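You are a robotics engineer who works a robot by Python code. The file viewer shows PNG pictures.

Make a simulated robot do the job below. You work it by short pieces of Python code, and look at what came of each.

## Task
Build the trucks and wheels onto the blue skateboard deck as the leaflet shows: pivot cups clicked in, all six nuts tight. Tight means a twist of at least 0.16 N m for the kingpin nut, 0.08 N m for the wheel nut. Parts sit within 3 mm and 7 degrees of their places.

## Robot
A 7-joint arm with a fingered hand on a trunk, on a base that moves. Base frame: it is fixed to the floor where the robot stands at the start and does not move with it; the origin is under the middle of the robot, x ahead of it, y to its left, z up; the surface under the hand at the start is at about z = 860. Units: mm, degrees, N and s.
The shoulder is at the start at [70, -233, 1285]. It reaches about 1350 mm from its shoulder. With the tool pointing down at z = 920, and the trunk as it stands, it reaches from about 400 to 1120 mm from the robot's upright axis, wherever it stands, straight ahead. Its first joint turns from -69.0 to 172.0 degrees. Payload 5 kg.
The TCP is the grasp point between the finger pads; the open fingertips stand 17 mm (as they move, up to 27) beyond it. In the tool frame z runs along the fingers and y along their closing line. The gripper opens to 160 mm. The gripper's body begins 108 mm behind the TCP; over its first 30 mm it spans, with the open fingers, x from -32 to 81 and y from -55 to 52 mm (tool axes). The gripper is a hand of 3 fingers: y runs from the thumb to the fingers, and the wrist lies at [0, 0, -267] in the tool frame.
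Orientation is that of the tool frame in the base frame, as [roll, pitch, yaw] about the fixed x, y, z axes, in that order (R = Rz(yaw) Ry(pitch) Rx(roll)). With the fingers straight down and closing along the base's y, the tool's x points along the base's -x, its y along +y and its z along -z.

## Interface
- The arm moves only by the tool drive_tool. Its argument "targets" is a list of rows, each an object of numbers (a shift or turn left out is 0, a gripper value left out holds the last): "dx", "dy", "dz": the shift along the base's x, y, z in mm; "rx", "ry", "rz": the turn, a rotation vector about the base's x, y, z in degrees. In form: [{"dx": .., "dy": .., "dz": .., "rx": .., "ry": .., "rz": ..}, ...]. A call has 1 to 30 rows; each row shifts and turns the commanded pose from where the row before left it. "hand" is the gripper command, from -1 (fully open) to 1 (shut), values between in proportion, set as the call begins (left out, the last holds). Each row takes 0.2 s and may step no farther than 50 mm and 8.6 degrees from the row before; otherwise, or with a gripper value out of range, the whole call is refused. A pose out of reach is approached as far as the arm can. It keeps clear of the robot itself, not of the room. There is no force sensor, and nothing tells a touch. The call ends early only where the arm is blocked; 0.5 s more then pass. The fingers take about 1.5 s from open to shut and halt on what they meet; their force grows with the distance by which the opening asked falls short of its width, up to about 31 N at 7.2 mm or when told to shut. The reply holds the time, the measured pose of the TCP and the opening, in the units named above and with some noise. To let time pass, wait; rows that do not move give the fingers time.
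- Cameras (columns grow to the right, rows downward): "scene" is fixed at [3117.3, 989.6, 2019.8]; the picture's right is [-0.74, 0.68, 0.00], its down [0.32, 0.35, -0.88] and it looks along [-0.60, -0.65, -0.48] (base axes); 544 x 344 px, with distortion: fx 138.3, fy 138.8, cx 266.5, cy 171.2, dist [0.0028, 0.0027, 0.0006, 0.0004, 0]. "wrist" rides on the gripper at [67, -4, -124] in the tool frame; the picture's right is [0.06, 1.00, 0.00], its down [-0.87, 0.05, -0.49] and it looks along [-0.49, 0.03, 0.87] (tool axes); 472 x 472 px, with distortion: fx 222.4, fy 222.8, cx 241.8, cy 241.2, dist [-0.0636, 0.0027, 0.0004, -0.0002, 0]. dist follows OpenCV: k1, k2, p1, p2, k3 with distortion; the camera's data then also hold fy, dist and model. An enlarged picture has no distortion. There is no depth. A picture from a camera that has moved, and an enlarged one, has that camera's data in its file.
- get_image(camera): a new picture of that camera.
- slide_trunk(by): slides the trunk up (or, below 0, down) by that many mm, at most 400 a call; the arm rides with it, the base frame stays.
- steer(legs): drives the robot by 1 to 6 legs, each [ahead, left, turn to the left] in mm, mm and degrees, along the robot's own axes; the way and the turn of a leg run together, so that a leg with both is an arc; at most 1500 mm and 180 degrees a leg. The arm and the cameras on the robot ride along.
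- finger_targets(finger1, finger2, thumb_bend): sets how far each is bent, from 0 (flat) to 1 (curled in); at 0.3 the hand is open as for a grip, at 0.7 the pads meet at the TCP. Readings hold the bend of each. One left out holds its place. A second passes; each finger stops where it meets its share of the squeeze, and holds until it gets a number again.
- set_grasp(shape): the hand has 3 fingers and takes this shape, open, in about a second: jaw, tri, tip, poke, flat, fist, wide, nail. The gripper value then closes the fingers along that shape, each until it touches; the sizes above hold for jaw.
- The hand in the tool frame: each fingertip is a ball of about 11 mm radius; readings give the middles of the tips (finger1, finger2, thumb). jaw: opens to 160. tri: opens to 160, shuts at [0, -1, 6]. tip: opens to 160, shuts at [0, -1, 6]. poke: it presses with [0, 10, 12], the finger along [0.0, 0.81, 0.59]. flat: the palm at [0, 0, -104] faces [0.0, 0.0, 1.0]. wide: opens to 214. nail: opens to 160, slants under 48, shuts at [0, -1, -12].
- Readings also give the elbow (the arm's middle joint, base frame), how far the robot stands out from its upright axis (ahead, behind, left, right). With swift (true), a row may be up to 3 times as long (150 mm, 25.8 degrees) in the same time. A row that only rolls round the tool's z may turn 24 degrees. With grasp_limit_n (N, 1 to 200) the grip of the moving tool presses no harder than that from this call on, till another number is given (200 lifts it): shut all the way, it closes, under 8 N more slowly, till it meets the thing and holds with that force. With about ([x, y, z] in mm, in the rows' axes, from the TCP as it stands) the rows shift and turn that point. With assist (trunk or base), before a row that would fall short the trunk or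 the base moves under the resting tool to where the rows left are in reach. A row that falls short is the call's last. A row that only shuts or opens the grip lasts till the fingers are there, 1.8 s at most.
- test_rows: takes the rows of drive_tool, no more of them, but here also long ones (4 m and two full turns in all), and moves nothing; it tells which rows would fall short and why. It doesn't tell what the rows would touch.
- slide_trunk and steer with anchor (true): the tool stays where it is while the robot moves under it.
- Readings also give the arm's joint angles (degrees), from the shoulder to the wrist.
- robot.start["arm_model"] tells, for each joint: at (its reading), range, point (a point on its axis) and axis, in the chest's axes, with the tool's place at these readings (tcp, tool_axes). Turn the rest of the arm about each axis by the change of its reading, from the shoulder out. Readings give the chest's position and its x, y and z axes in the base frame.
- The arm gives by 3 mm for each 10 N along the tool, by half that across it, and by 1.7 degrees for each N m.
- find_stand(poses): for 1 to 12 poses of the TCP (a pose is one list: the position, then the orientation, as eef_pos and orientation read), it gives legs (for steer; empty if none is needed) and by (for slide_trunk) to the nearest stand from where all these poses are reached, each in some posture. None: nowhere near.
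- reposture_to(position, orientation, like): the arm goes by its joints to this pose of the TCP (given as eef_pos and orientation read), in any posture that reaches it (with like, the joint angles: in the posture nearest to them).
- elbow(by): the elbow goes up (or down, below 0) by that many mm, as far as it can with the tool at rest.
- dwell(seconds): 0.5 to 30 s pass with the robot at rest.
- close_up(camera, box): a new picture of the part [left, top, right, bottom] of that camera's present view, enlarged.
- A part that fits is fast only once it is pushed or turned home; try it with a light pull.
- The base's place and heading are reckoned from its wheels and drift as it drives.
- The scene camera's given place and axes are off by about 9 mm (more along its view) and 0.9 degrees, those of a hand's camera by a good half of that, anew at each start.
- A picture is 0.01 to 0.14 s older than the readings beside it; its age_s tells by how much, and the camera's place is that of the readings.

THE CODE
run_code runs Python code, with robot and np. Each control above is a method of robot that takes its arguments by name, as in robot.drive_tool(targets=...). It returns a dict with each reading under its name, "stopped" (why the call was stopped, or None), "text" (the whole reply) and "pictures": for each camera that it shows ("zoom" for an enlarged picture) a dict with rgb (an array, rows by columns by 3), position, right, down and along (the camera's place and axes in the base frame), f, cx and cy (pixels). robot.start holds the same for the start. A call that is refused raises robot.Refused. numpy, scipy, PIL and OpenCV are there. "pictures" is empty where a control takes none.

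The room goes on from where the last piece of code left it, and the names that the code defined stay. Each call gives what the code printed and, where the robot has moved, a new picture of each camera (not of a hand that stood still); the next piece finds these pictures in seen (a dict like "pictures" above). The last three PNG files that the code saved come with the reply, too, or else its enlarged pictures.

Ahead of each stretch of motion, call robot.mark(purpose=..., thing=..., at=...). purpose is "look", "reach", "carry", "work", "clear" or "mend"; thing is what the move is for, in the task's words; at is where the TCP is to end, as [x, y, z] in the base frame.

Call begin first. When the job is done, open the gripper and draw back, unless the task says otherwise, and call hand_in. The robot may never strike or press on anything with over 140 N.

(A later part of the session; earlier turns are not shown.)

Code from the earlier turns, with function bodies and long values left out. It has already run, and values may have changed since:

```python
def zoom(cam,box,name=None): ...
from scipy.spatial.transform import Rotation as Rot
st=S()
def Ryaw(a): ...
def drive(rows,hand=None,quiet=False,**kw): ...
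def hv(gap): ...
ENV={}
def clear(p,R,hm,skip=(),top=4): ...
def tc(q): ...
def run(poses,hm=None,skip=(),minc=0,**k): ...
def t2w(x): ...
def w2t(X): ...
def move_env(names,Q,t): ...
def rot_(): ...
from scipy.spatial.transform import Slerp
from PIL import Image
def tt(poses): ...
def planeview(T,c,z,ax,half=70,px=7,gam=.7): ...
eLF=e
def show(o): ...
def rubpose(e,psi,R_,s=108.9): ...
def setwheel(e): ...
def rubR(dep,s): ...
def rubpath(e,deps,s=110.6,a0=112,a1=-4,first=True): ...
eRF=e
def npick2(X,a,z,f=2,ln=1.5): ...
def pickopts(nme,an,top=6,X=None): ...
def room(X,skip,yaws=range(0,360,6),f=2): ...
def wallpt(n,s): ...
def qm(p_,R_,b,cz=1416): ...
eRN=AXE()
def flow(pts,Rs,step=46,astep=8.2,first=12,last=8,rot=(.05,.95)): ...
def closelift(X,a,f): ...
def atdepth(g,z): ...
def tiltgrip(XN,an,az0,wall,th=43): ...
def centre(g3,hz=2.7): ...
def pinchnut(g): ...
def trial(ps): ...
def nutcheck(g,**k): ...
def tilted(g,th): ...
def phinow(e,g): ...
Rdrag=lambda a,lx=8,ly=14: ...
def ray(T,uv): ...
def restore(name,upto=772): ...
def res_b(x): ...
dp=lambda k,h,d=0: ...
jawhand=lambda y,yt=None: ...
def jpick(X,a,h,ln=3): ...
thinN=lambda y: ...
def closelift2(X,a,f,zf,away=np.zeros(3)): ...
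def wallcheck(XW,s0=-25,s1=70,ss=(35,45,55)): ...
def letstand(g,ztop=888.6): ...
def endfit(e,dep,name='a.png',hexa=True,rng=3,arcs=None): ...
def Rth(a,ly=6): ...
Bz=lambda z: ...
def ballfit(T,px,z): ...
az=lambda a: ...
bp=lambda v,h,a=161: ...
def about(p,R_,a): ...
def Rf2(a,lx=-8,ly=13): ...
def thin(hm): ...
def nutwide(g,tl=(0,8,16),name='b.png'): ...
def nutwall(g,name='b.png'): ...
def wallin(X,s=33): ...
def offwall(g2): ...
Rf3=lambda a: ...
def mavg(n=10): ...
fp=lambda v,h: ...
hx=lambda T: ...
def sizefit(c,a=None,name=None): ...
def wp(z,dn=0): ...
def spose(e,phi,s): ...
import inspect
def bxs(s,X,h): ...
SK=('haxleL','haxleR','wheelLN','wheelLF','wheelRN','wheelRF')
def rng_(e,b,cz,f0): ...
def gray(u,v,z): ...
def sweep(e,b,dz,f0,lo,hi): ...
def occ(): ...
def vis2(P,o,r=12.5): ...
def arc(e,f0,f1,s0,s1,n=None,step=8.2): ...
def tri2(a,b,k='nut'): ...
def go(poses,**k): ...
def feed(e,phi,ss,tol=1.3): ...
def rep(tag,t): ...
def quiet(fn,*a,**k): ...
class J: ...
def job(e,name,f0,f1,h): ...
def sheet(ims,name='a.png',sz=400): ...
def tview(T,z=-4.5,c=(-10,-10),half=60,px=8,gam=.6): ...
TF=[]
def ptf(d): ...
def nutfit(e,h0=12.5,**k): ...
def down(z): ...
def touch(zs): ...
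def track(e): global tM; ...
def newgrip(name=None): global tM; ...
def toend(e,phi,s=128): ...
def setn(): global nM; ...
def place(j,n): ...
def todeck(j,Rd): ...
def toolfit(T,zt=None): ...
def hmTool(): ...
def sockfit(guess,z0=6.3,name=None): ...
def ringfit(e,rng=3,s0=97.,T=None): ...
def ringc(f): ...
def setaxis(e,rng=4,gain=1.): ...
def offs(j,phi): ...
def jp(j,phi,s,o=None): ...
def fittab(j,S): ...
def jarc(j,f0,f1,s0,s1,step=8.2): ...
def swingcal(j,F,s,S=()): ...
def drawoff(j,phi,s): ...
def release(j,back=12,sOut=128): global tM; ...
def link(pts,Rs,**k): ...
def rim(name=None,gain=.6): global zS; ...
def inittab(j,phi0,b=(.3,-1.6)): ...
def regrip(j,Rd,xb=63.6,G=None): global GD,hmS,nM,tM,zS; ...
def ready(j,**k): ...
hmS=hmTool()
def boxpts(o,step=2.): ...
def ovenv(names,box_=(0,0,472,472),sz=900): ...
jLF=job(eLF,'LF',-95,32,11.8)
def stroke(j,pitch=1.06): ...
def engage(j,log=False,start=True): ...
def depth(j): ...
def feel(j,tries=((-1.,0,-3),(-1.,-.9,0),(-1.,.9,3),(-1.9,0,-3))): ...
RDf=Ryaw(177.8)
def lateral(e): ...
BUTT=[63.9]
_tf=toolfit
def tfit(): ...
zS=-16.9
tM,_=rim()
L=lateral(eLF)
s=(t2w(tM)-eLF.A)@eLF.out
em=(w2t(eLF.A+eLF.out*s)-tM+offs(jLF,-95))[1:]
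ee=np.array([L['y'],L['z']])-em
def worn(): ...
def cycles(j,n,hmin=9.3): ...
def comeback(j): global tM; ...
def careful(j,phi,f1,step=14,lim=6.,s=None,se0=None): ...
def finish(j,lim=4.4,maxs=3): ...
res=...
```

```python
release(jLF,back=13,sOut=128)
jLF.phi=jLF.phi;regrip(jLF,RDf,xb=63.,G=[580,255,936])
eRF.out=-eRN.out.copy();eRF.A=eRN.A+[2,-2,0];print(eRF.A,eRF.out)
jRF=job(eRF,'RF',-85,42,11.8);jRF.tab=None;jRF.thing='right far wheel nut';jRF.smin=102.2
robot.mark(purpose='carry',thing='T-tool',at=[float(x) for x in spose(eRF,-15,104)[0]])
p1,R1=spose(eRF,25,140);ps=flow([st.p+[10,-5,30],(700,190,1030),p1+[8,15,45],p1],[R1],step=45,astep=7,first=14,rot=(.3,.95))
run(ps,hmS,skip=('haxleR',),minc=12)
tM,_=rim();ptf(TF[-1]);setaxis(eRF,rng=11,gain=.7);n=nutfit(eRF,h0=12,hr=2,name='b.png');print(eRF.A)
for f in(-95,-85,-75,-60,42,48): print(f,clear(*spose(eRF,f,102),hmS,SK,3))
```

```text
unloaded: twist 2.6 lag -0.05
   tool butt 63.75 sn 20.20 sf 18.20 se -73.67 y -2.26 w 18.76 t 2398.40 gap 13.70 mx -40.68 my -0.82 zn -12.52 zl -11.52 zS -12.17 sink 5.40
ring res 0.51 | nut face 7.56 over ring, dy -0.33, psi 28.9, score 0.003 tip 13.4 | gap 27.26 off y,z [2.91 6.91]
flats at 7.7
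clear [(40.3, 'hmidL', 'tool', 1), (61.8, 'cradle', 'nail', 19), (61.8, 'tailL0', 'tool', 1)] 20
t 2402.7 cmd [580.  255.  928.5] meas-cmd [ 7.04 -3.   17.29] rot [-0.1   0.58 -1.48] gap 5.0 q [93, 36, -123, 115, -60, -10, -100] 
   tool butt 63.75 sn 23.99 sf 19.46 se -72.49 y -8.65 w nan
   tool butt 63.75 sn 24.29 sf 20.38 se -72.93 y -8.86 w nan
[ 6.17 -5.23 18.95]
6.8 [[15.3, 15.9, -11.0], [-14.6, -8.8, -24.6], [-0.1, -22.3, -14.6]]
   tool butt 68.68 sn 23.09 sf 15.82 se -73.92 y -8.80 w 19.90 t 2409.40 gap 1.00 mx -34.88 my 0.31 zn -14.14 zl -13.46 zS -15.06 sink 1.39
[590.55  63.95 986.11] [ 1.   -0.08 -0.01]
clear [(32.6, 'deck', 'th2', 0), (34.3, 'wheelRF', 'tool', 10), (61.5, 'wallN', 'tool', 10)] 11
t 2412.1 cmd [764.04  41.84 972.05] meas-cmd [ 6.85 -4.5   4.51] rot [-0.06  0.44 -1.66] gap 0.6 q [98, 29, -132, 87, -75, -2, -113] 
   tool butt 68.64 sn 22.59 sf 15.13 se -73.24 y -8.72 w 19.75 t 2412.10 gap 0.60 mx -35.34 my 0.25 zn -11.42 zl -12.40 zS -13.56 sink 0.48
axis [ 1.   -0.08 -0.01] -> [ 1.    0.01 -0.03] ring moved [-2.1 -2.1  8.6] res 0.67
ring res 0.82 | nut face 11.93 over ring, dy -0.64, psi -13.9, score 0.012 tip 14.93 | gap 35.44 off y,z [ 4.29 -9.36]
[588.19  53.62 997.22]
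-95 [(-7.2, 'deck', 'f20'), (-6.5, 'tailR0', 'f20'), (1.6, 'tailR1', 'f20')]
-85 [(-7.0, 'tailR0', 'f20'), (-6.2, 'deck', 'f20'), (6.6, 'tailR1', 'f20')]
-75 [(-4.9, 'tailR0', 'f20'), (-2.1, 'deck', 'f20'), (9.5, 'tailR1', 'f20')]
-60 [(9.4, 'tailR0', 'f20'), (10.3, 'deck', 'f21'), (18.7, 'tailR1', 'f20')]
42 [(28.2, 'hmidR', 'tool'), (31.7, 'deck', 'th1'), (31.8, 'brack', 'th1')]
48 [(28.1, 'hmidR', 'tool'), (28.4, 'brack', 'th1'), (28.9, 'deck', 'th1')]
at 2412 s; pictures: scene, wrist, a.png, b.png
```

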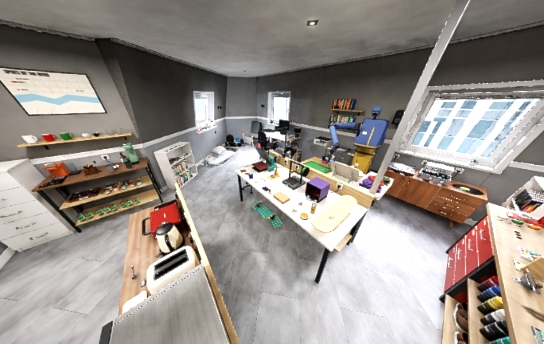

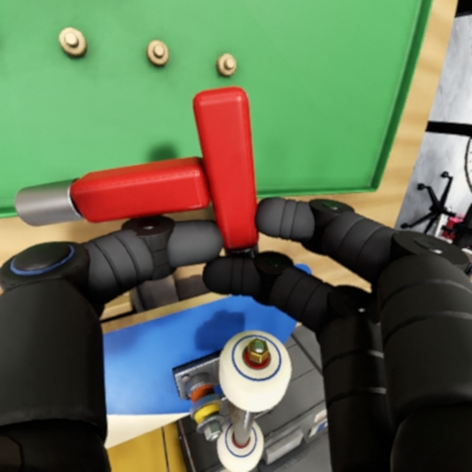

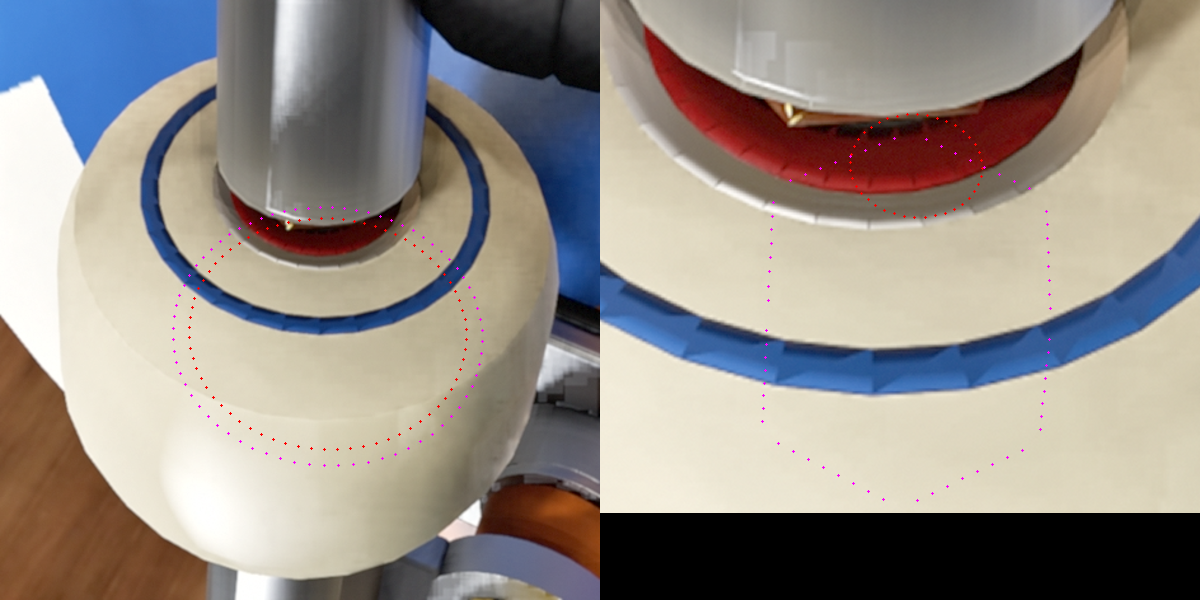

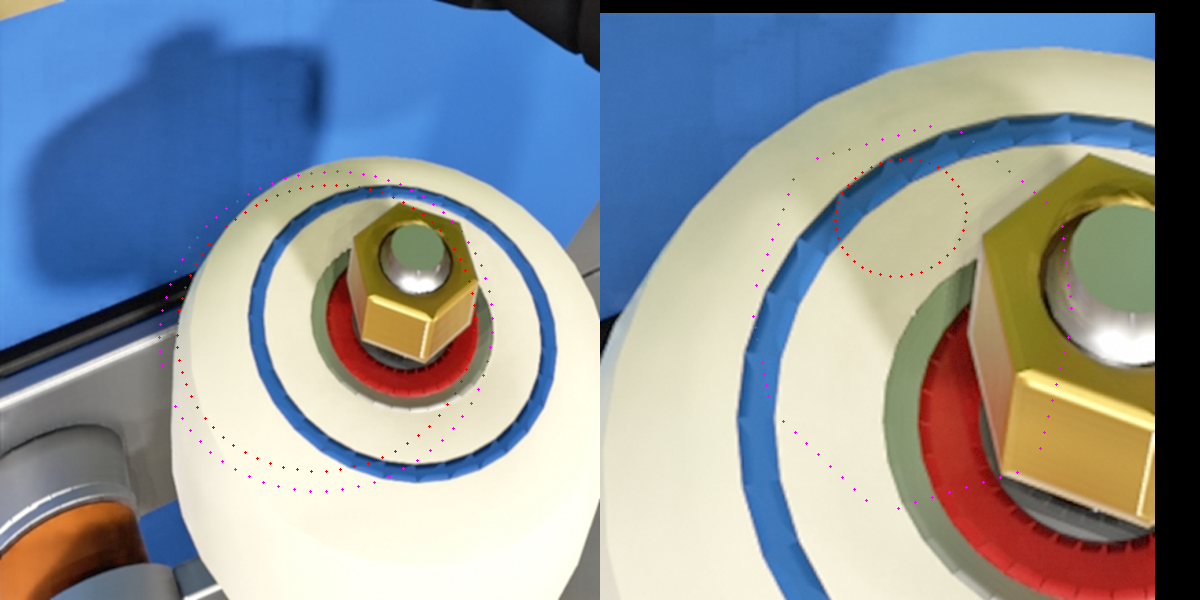

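```python
print(st.last['fingertips'],st.last['bend'])
for p_,R_,r in st.log[-14:]: print(r['clock'],p_.round(0),(np.array(r['eef_pos'])-p_).round(1),r['finger_gap'],r['fingertips'],r['stopped'])
p=robot.close_up(camera='scene',box=[322,148,372,182])['pictures']['zoom'];Image.fromarray(p['rgb']).resize((1100,int(1100*p['rgb'].shape[0]/p['rgb'].shape[1])),Image.BICUBIC).save('a.png')
tview(tc(zoom('wrist',[0,40,330,370])),z=-28,c=(15,-40),half=80,px=6).save('b.png')
ovenv(['deck','brack','wallN'],(60,200,340,472),900).save('c.png')
```

```text
[[15.0, 15.4, -10.5], [-15.2, -8.1, -20.5], [-0.4, -20.5, -12.2]] [0.72, 0.83, 0.57]
2390.6 [748. 507. 984.] [ 7.4 -5.8  5. ] 14.0 [[15.0, 17.7, -12.2], [-15.5, 17.8, -12.5], [0.0, -21.6, -12.8]] None
2391.3 [747. 506. 983.] [ 8.2 -4.7  5.5] 14.0 [[15.0, 17.7, -12.2], [-15.5, 17.8, -12.5], [0.0, -21.6, -12.8]] None
2392.9 [747. 504. 978.] [ 7.4 -5.9  5.8] 13.8 [[15.0, 17.7, -12.2], [-15.5, 17.8, -12.5], [0.0, -21.6, -12.8]] None
2394.6 [745. 499. 974.] [ 7.4 -5.8  5.2] 13.8 [[15.0, 17.7, -12.2], [-15.5, 17.8, -12.5], [0.0, -21.6, -12.8]] None
2396.1 [745. 494. 972.] [ 8.5 -4.4  6.6] 14.9 [[14.8, 18.7, -10.0], [-15.0, 18.8, -10.1], [-0.3, -20.0, -14.5]] None
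2397.2 [745. 497. 973.] [ 7.5 -6.3  6.7] 13.7 [[14.7, 17.3, -11.5], [-14.4, 16.2, -12.2], [-0.3, -21.1, -13.1]] None
2398.4 [772. 496. 974.] [ 2.3 -5.8  6.4] 13.7 [[14.7, 17.3, -11.5], [-14.9, 16.6, -12.6], [-0.3, -21.1, -13.1]] None
2402.7 [580. 255. 928.] [ 7.1 -4.  15.6] 5.0 [[14.9, 22.0, -9.3], [-14.9, -3.1, -19.4], [0.2, -14.7, -14.2]] None
2404.6 [580. 255. 928.] [ 6.6 -7.  13.4] 16.1 [[14.8, 16.1, -13.8], [-14.9, 2.5, -23.1], [-0.2, -23.2, -15.8]] None
2405.7 [581. 262. 930.] [ 7.1 -5.3 14.2] 11.9 [[15.6, 16.5, -12.0], [-15.5, 1.4, -21.0], [0.1, -24.6, -13.2]] None
2406.6 [581. 262. 925.] [ 7.4 -6.3 17. ] 12.0 [[15.6, 16.5, -12.0], [-15.3, -0.5, -22.1], [0.1, -24.6, -13.2]] None
2407.5 [581. 262. 925.] [ 7.4 -4.  16.7] 7.3 [[15.1, 16.3, -13.4], [-14.6, -8.2, -24.6], [-0.1, -22.3, -14.6]] None
2409.4 [581. 262. 962.] [ 6.4 -5.1  4.2] 1.0 [[15.0, 15.4, -10.5], [-15.2, -8.1, -20.5], [-0.4, -20.5, -12.2]] None
2412.1 [764.  42. 972.] [ 6.9 -4.7  4.2] 0.6 [[15.0, 15.4, -10.5], [-15.2, -8.1, -20.5], [-0.4, -20.5, -12.2]] None
at 2412 s; pictures: a.png, b.png, c.png
```

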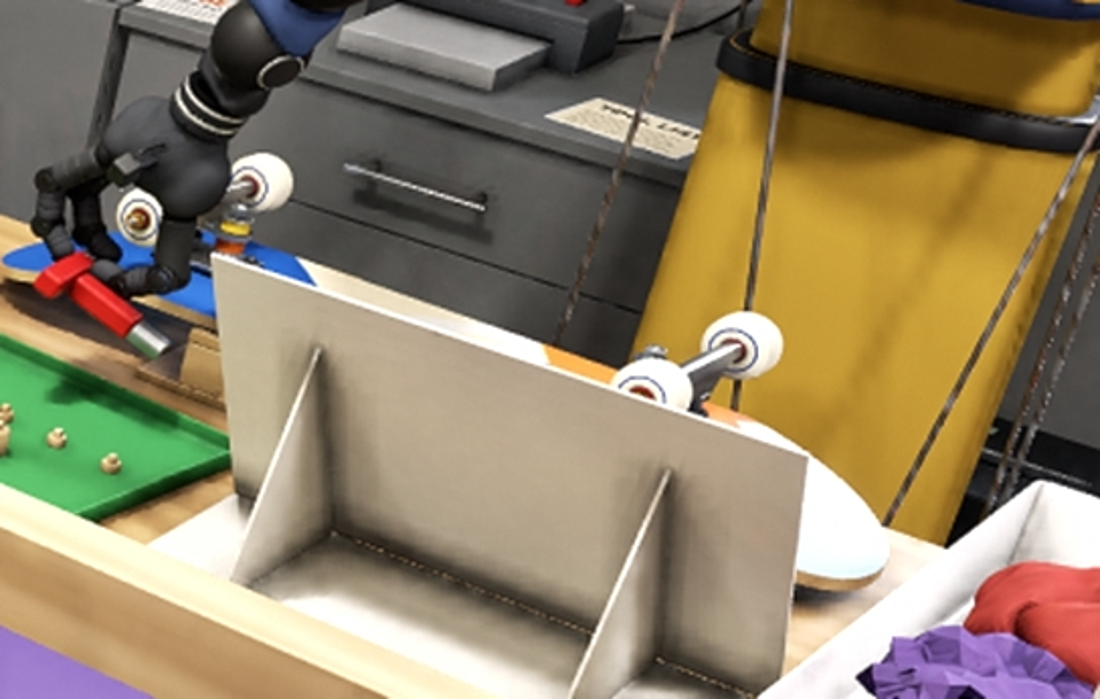

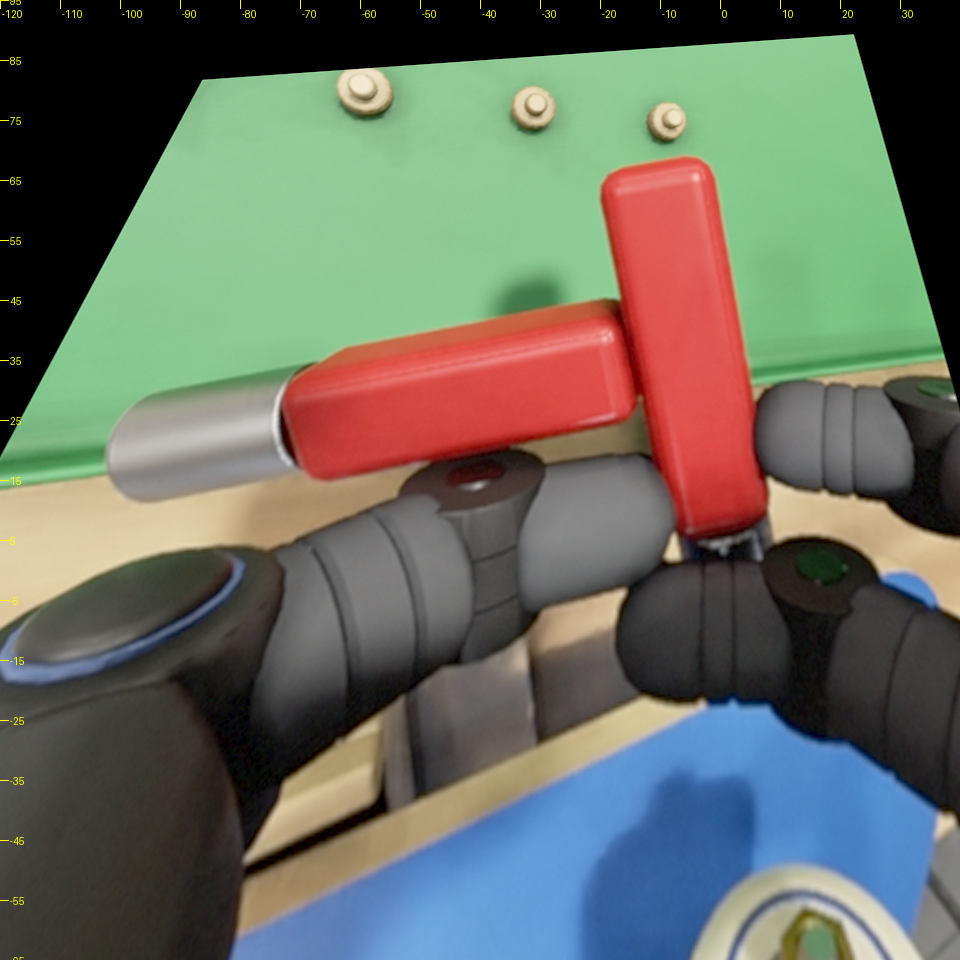

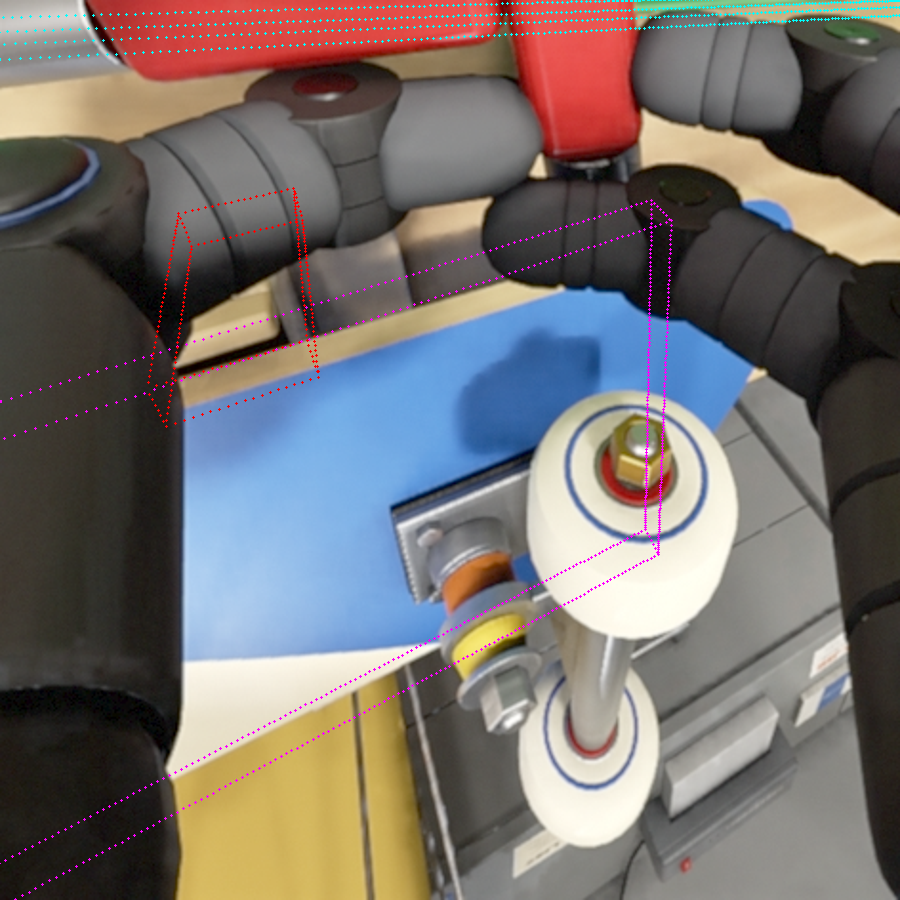

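```python
eRF.out=np.array([1,-.1,0.]);eRF.out/=np.linalg.norm(eRF.out)
T=tc(zoom('wrist',[0,0,472,472]));Tw=tc(robot.get_image(camera='wrist')['pictures']['wrist']);o,v=ray(Tw,258,357);o=t2w(o);v=st.R.apply(v);X=o+v*(986.5-o[2])/v[2];eRF.A=X-97*eRF.out;print(X)
setaxis(eRF,rng=6);setaxis(eRF,rng=3);print('RF',eRF.A,eRF.out);n=nutfit(eRF,h0=12,hr=2,name='b.png');phRF=(25+n['psi'])%60;print('flats',phRF)
robot.mark(purpose='mend',thing='T-tool',at=[590,255,945.])
run(flow([st.p+[4,10,50],(700,190,1045),(610,250,1015),(588,255,985)],[RDf],step=32,astep=5,first=8,rot=(.1,.8)),hmS,skip=('haxleR',),minc=10);print(st.last['fingertips'])
T=tc(zoom('wrist',[0,0,472,472]));planeview(T,np.array([600,270,931.]),931,[1,0,0],half=260,px=2).save('a.png')
```

```text
[658.    41.84 986.5 ]
axis [ 0.99 -0.1   0.  ] -> [ 0.99 -0.1   0.01] ring moved [9.1 3.1 3. ] res 0.32
axis [ 0.99 -0.1   0.01] -> [ 0.99 -0.14  0.04] ring moved [3.8 0.7 2.8] res 0.14
RF [575.    59.67 988.14] [ 0.99 -0.14  0.04]
ring res 0.14 | nut face 11.84 over ring, dy -0.38, psi 18.9, score 0.124 tip 13.84 | gap 47.24 off y,z [15.25 -2.33]
flats 43.893227110491594
clear [(34.9, 'wheelRF', 'tool', 0), (49.5, 'deck', 'th2', 12), (65.9, 'wallN', 'tool', 0)] 13
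t 2414.9 cmd [588. 255. 985.] meas-cmd [ 5.66 -3.98  6.6 ] rot [-0.11  1.17 -1.33] gap 0.6 q [96, 37, -121, 117, -64, -7, -99] 
[[15.0, 15.4, -10.5], [-15.2, -8.1, -20.5], [-0.4, -20.5, -12.2]]
at 2415 s; pictures: scene, wrist, b.png, a.png
```

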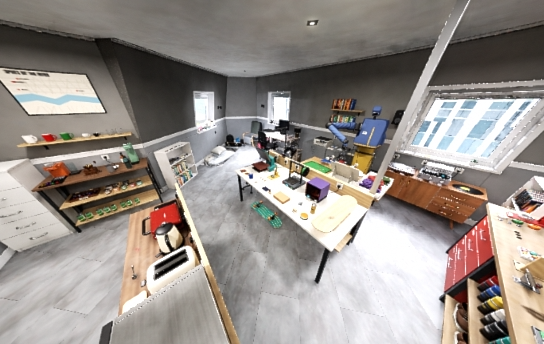

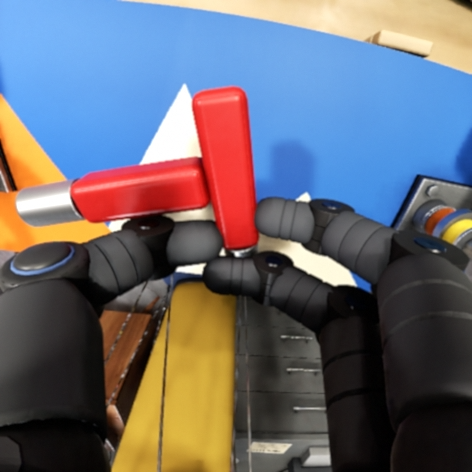

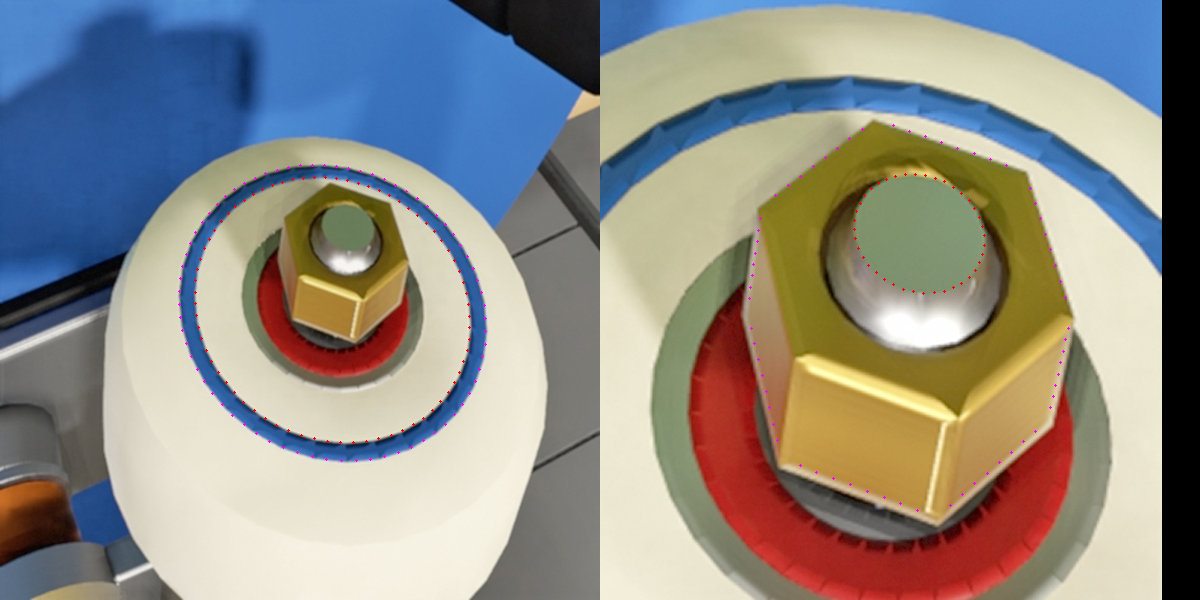

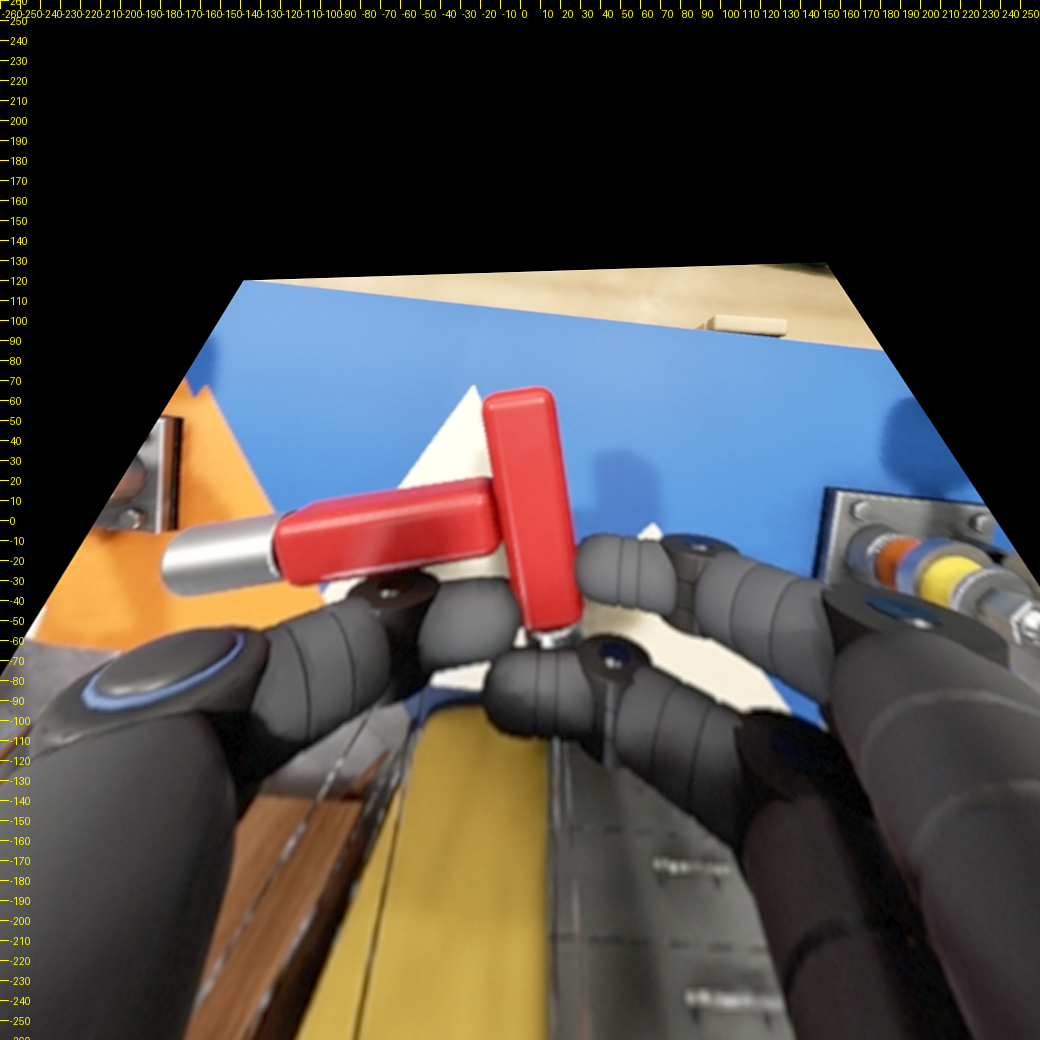

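```python
Rt=Ryaw(177.8-8)*Rot.from_euler('y',-14,degrees=True);sl=Slerp([0,1],Rot.concatenate([st.R,Rt]));P0=st.p.copy();P1=np.array([586,258,932.])
run([(P0+(P1-P0)*k,sl(min(1,k*1.35))) for k in(.12,.3,.5,.68,.82,.92,.97,1)]);print(st.m-st.p)
drive([{}],hand=hv(42),quiet=True);r=robot.dwell(seconds=.8);st.last=r;print(r['fingertips'])
R2=Ryaw(177.8-4);sl=Slerp([0,1],Rot.concatenate([st.R,R2]));P0=st.p.copy();run([(P0+[0,0,6*k],sl(k)) for k in(.3,.7,1)])
TF[-1]['same']=0;d=tfit();ptf(d)
tview(tc(zoom('wrist',[0,40,330,370])),z=-28+11,c=(15,-40),half=80,px=6).save('b.png')
```

```text
t 2416.9 cmd [586. 258. 932.] meas-cmd [ 7.31 -2.57 12.59] rot [-0.56  0.43 -1.12] gap 2.6 q [91, 34, -121, 106, -64, 7, -99] 
[ 7.31 -2.57 12.59]
[[14.9, 31.3, -11.8], [-15.4, 33.0, -12.3], [0.2, -33.9, -13.7]]
t 2420.7 cmd [586. 258. 938.] meas-cmd [ 6.19 -3.3   7.53] rot [-0.18  0.8  -1.47] gap 41.9 q [93, 36, -123, 115, -61, -10, -96] 
   tool butt 70.91 sn 31.54 sf 33.69 se -61.71 y 4.26 w 18.37
at 2421 s; pictures: scene, wrist, b.png
```

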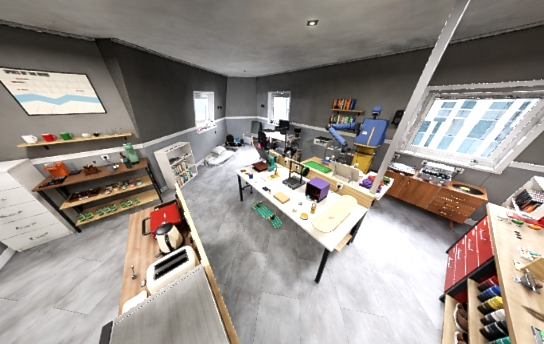

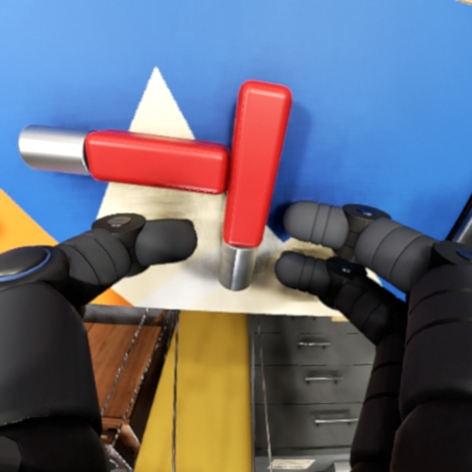

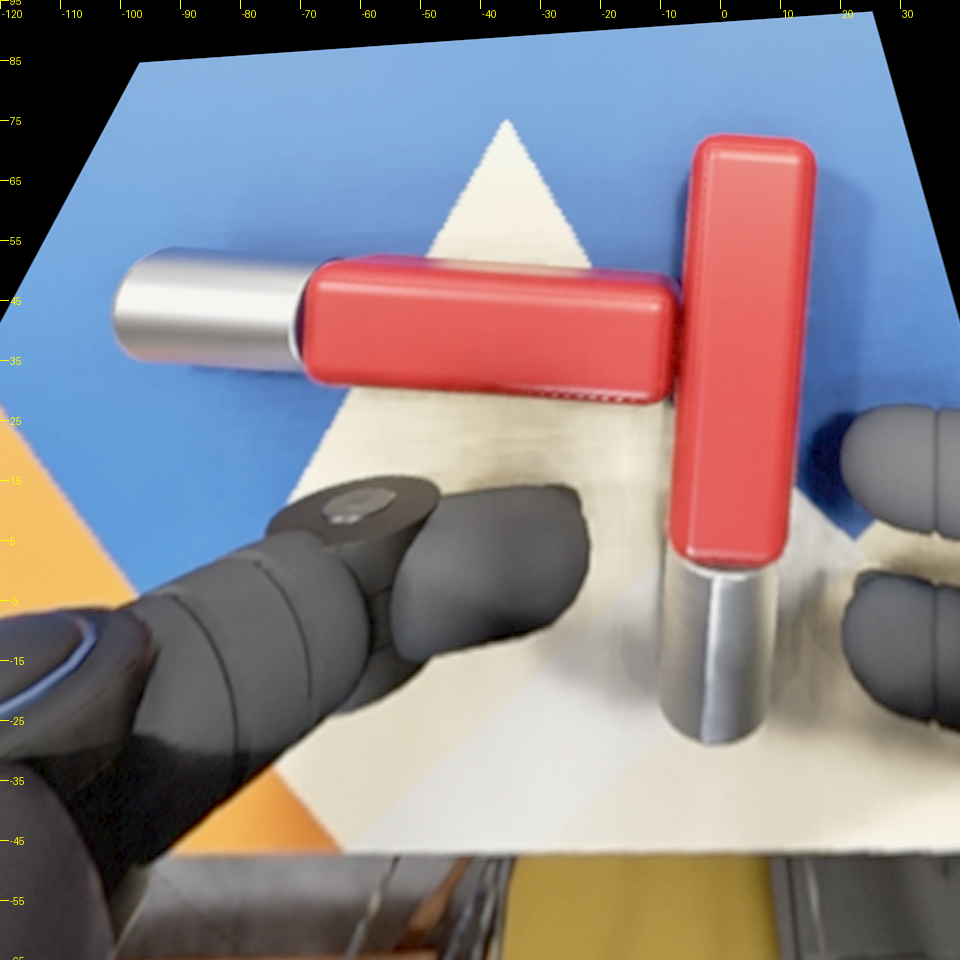

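```python
robot.mark(purpose='reach',thing='T-tool',at=[595,256,923.])
R2=st.R*Rot.from_euler('z',4.5,degrees=True);P1=st.p+st.R.apply([9.6,2.4,0]);sl=Slerp([0,1],Rot.concatenate([st.R,R2]));P0=st.p.copy()
go([(P0+(P1-P0)*k+[0,0,-5*k*k],sl(k)) for k in(.4,.8,1)],hand=hv(35));down([928,925,922.5]);TF[-1]['same']=0;d=tfit();ptf(d);print(st.m-st.p)
assert 61<d['butt']<66 and -4<d['y']<2 and d['se']<-70
drive([{}],hand=1,grasp_limit_n=200,quiet=True);r=robot.dwell(seconds=.6);st.last=r;print(r['finger_gap'],r['fingertips']);assert 15<r['finger_gap']<21
robot.mark(purpose='carry',thing='T-tool',at=[float(x) for x in spose(eRF,-16,104)[0]])
down([926,932,944,960]);zS=-17.;tM=np.array([-41,-.8,zS]);nM=np.array([1,-.02,0.]);newgrip('b.png');setn();hmS=hmTool();assert -20<zS<-14 and st.last['finger_gap']>14.5
p1,R1=spose(eRF,25,136);ps=flow([st.p+[10,-5,35],(695,190,1035),p1+[8,15,45],p1],[R1],step=45,astep=7,first=14,rot=(.3,.95))
run(ps,hmS,skip=('haxleR','wheelRF'),minc=8)
tM,_=rim();ptf(TF[-1]);setaxis(eRF,rng=6,gain=.7);n=nutfit(eRF,h0=12,hr=2,name='a.png');print(eRF.A,eRF.out,rot_())
```

```text
   tool butt 63.88 sn 17.78 sf 17.59 se -72.15 y 0.31 w 19.98
[ 6.23 -2.89 12.06]
19.6 [[15.5, 16.5, -13.1], [-15.5, 15.4, -13.4], [0.0, -23.4, -16.0]]
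   tool butt 64.30 sn 19.30 sf 19.51 se -75.46 y -2.05 w 19.82 t 2425.70 gap 15.10 mx -40.61 my -2.43 zn -15.81 zl -16.35 zS -16.49 sink 2.55
clear [(30.6, 'deck', 'th2', 0), (54.6, 'hmidR', 'tool', 10), (61.6, 'tailR0', 'nail', 10)] 11
t 2428.3 cmd [748.9   25.2  981.83] meas-cmd [ 4.17 -2.91  6.05] rot [ 0.16  0.5  -1.88] gap 15.4 q [99, 32, -132, 91, -75, -5, -112] 
   tool butt 64.30 sn 19.14 sf 19.26 se -75.08 y -2.21 w 19.77 t 2428.30 gap 15.40 mx -40.63 my -2.58 zn -16.42 zl -16.20 zS -16.32 sink 2.24
axis [ 0.99 -0.14  0.04] -> [ 0.99 -0.14  0.04] ring moved [ 1.3  0.2 -0.1] res 0.14
ring res 0.11 | nut face 11.93 over ring, dy -0.26, psi 19.0, score 0.109 tip 14.08 | gap 26.59 off y,z [0.06 0.28]
[576.24  59.69 987.9 ] [ 0.99 -0.14  0.05] [ 0.16  0.5  -1.88]
at 2428 s; pictures: scene, wrist, b.png, a.png
```

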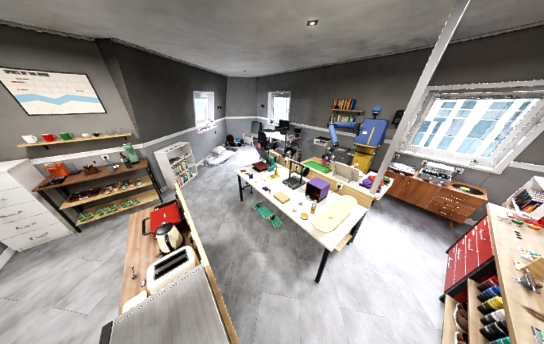

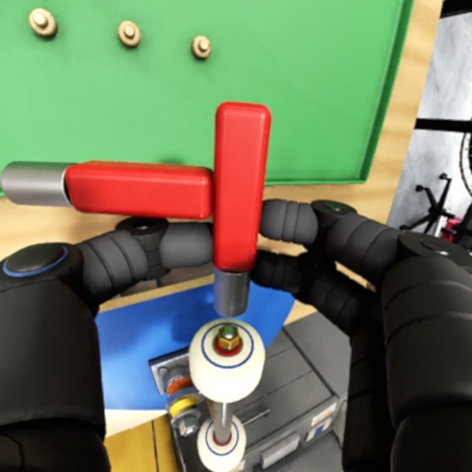

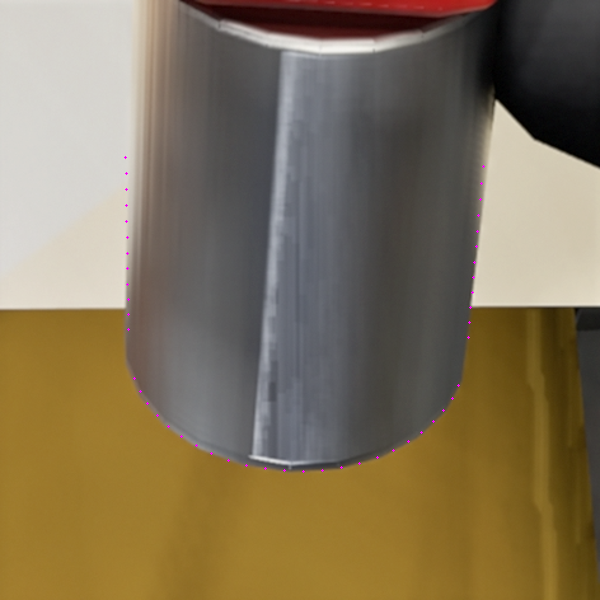

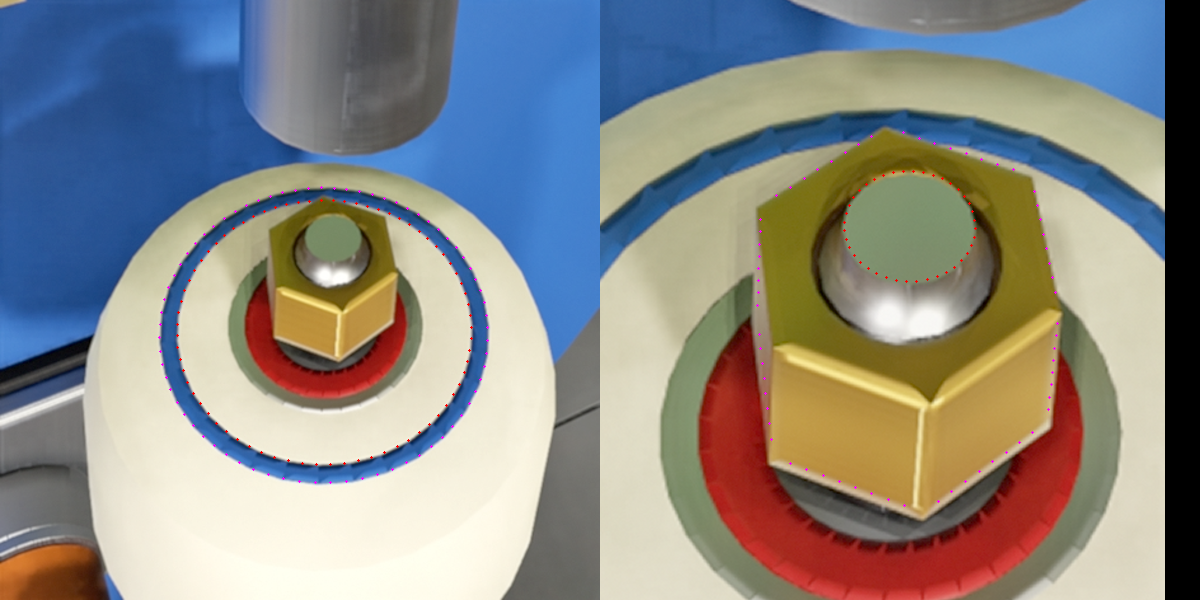

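```python
a_=np.radians(-3.1);Q=np.array([[np.cos(a_),-np.sin(a_)],[np.sin(a_),np.cos(a_)]]);c_=np.array([604,274.]);DN=[n_ for n_ in ENV if n_ not in('floor','wallL','wallR','wallN','wallF','bench','easel') and not n_.startswith(('peg','post','wheel'))]
move_env(DN,Q,c_-Q@c_+[-1,2])
for n_ in('wheelRF','wheelRN','wheelLF','wheelLN'):
    o=ENV[n_];ENV[n_]=(o[0],np.r_[Q@(o[1][:2]-c_)+c_+[-1,2],o[1][2]],np.r_[Q@o[2][:2],o[2][2]])+tuple(o[3:])
print(ENV['wheelRF'],eRF.A+eRF.out*81)
for f in(-90,-85,-75,-60,42): print(f,clear(*spose(eRF,f,102.5),hmS,SK,2))
print(tt(arc(eRF,25,-86,130,112,step=10)+arc(eRF,-86,46,102,102,step=10)))
setn();ph=25+n['psi']-120;jRF.h=11.65;jRF.smin=102.6;jRF.f0=-85;jRF.f1=42
robot.mark(purpose='work',thing='right far wheel nut',at=[float(x) for x in spose(eRF,ph,103)[0]])
go(arc(eRF,25,-25,136,126));setaxis(eRF,rng=4,gain=.5)
go(arc(eRF,-25,ph,126,122));tM,_=rim();setaxis(eRF,rng=4,gain=.35);n=nutfit(eRF,h0=12,hr=2,name=None,tip=False);ptf(TF[-1])
Image.fromarray(zoom('wrist',[200,130,400,330])['rgb']).resize((900,900),Image.BICUBIC).save('b.png')
```

```text
('wheel', array([659.55,  50.12, 989.43]), array([ 0.99, -0.11, -0.01])) [656.33  48.16 991.56]
-90 [(3.9, 'tailR0', 'f20'), (6.3, 'deck', 'f20')]
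-85 [(4.1, 'tailR0', 'f20'), (6.2, 'deck', 'f20')]
-75 [(4.4, 'tailR0', 'f20'), (8.8, 'deck', 'f21')]
-60 [(12.1, 'tailR0', 'f20'), (15.2, 'deck', 'f21')]
42 [(34.9, 'hmidR', 'tool'), (37.4, 'deck', 'th1')]
every row is in reach
fingertips at the last pose, as now bent (base frame): [[736.0, 16.0, 1012.0], [706.0, 21.0, 1009.0], [727.0, 47.0, 985.0]]
axis [ 0.99 -0.14  0.04] -> [ 0.99 -0.15  0.06] ring moved [-1.  -0.4 -1.5] res 0.14
axis [ 0.99 -0.15  0.06] -> [ 0.98 -0.16  0.06] ring moved [ 0.3  1.  -0.4] res 0.18
ring res 0.52 | nut face 12.07 over ring, dy 0.56, psi -0.8, score 0.140 tip None | gap 13.13 off y,z [-0.59  1.13]
   tool butt 64.69 sn 19.71 sf 19.69 se -75.17 y -2.52 w 19.53 t 2432.00 gap 15.30 mx -40.47 my -2.48 zn -14.98 zl -16.59 zS -16.48 sink 2.60
at 2432 s; pictures: scene, wrist, b.png
```

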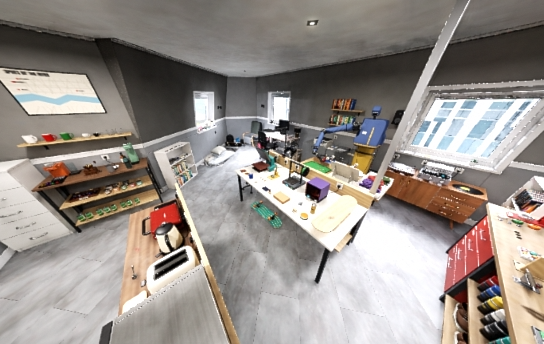

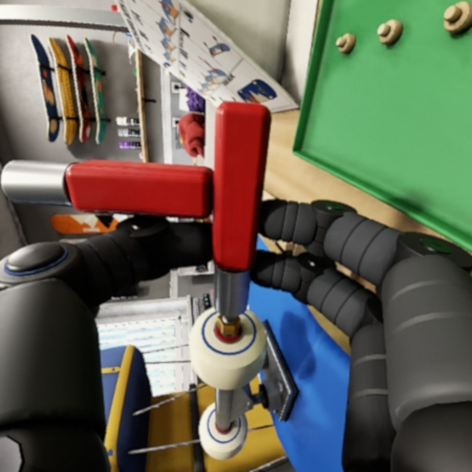

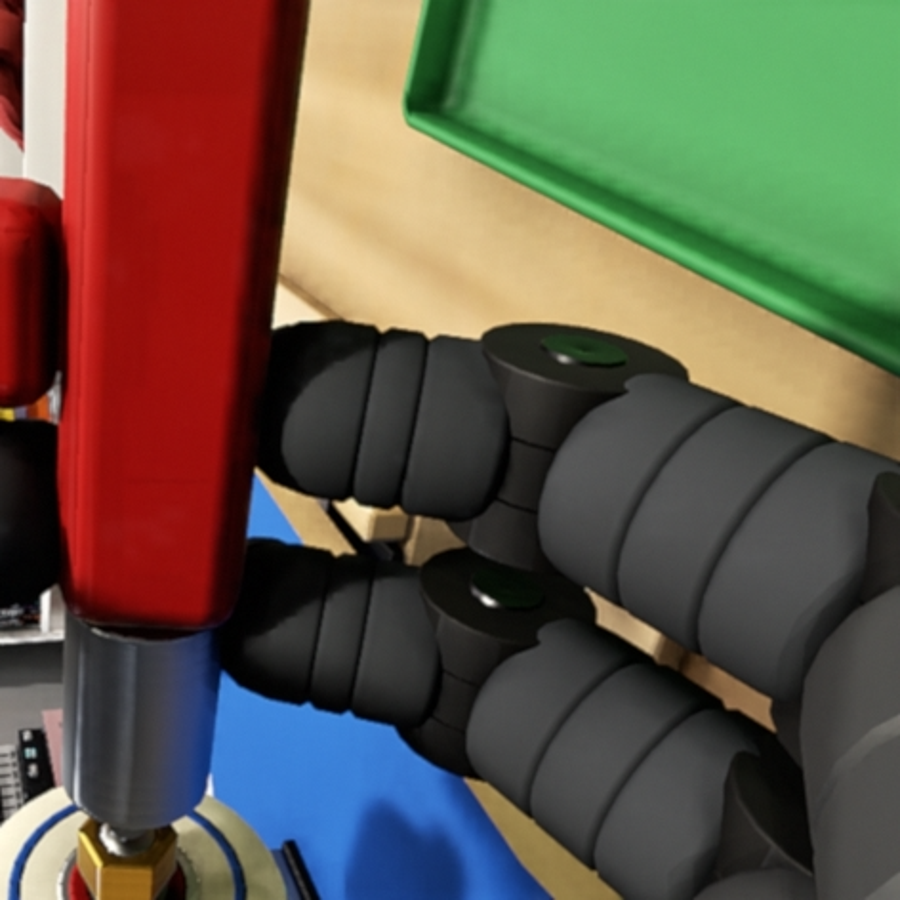

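```python
jRF.phi=ph-.8;jRF.K=[-85,-47,-3,42];jRF.tab={-85:np.array([-.1,.1]),-47:np.array([.2,-.4]),-3:np.array([.5,-.9]),42:np.array([.7,-1.2])};jRF.err=9.
go([jp(jRF,jRF.phi,s) for s in(117,113.5,97+jRF.h+3.5)]);ready(jRF);jRF.off=9;res=cycles(jRF,3);print(res)
sheet(jRF.ims[-4:]);print(st.last['clock'],{k:v.round(1) for k,v in jRF.tab.items()},eRF.A)
```

```text
RF #0 h 11.89 (count 11.65) psi 0.8 | du 1.38 y -0.10 z -1.42 res 0.17 | mouth [-40.4  -2.5 -16.4] zn -15.6 butt 64.6 sink 2.8 se -75.2 w 19.54 gap 15.4
    [(-47, 0.1, -0.0, -0.8), (-3, -0.3, 0.4, -0.0), (42, 0.3, -0.3, 0.6)] twist -2.1
RF #1 h 11.74 (count 11.32) psi 3.1 | du -0.05 y 0.04 z -0.35 res 0.19 | mouth [-40.4  -2.4 -16.3] zn -14.9 butt 64.6 sink 4.8 se -73.0 w 19.36 gap 14.6
    [(-47, -0.2, -0.2, -0.5), (-3, -0.4, -0.8, 0.4), (42, 0.4, 0.9, 0.4)] twist -2.4
RF #2 h 11.27 (count 10.97) psi 5.0 | du 0.41 y 0.68 z -0.46 res 0.17 | mouth [-40.6  -2.3 -16.5] zn -15.0 butt 64.5 sink 6.7 se -71.2 w 19.65 gap 13.9
  along -1.7
  centring [-0.17 -1.41]
    [(42, -1.0, -0.7, 1.1)] twist -2.1
RF #3 h 10.99 (count 10.63) psi 5.5 | du -0.24 y 1.45 z -0.25 res 0.16 | mouth [-40.1  -2.7 -15.7] zn -14.3 butt 64.5 sink 8.6 se -70.2 w 19.34 gap 13.5
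on
2471.2 {-85: array([-0.1,  0.1]), -47: array([ 0.2, -0.4]), -3: array([ 0.1, -1.4]), 42: array([ 0.2, -1.2])} [576.96  60.12 983.91]
at 2471 s; pictures: scene, wrist, a.png
```

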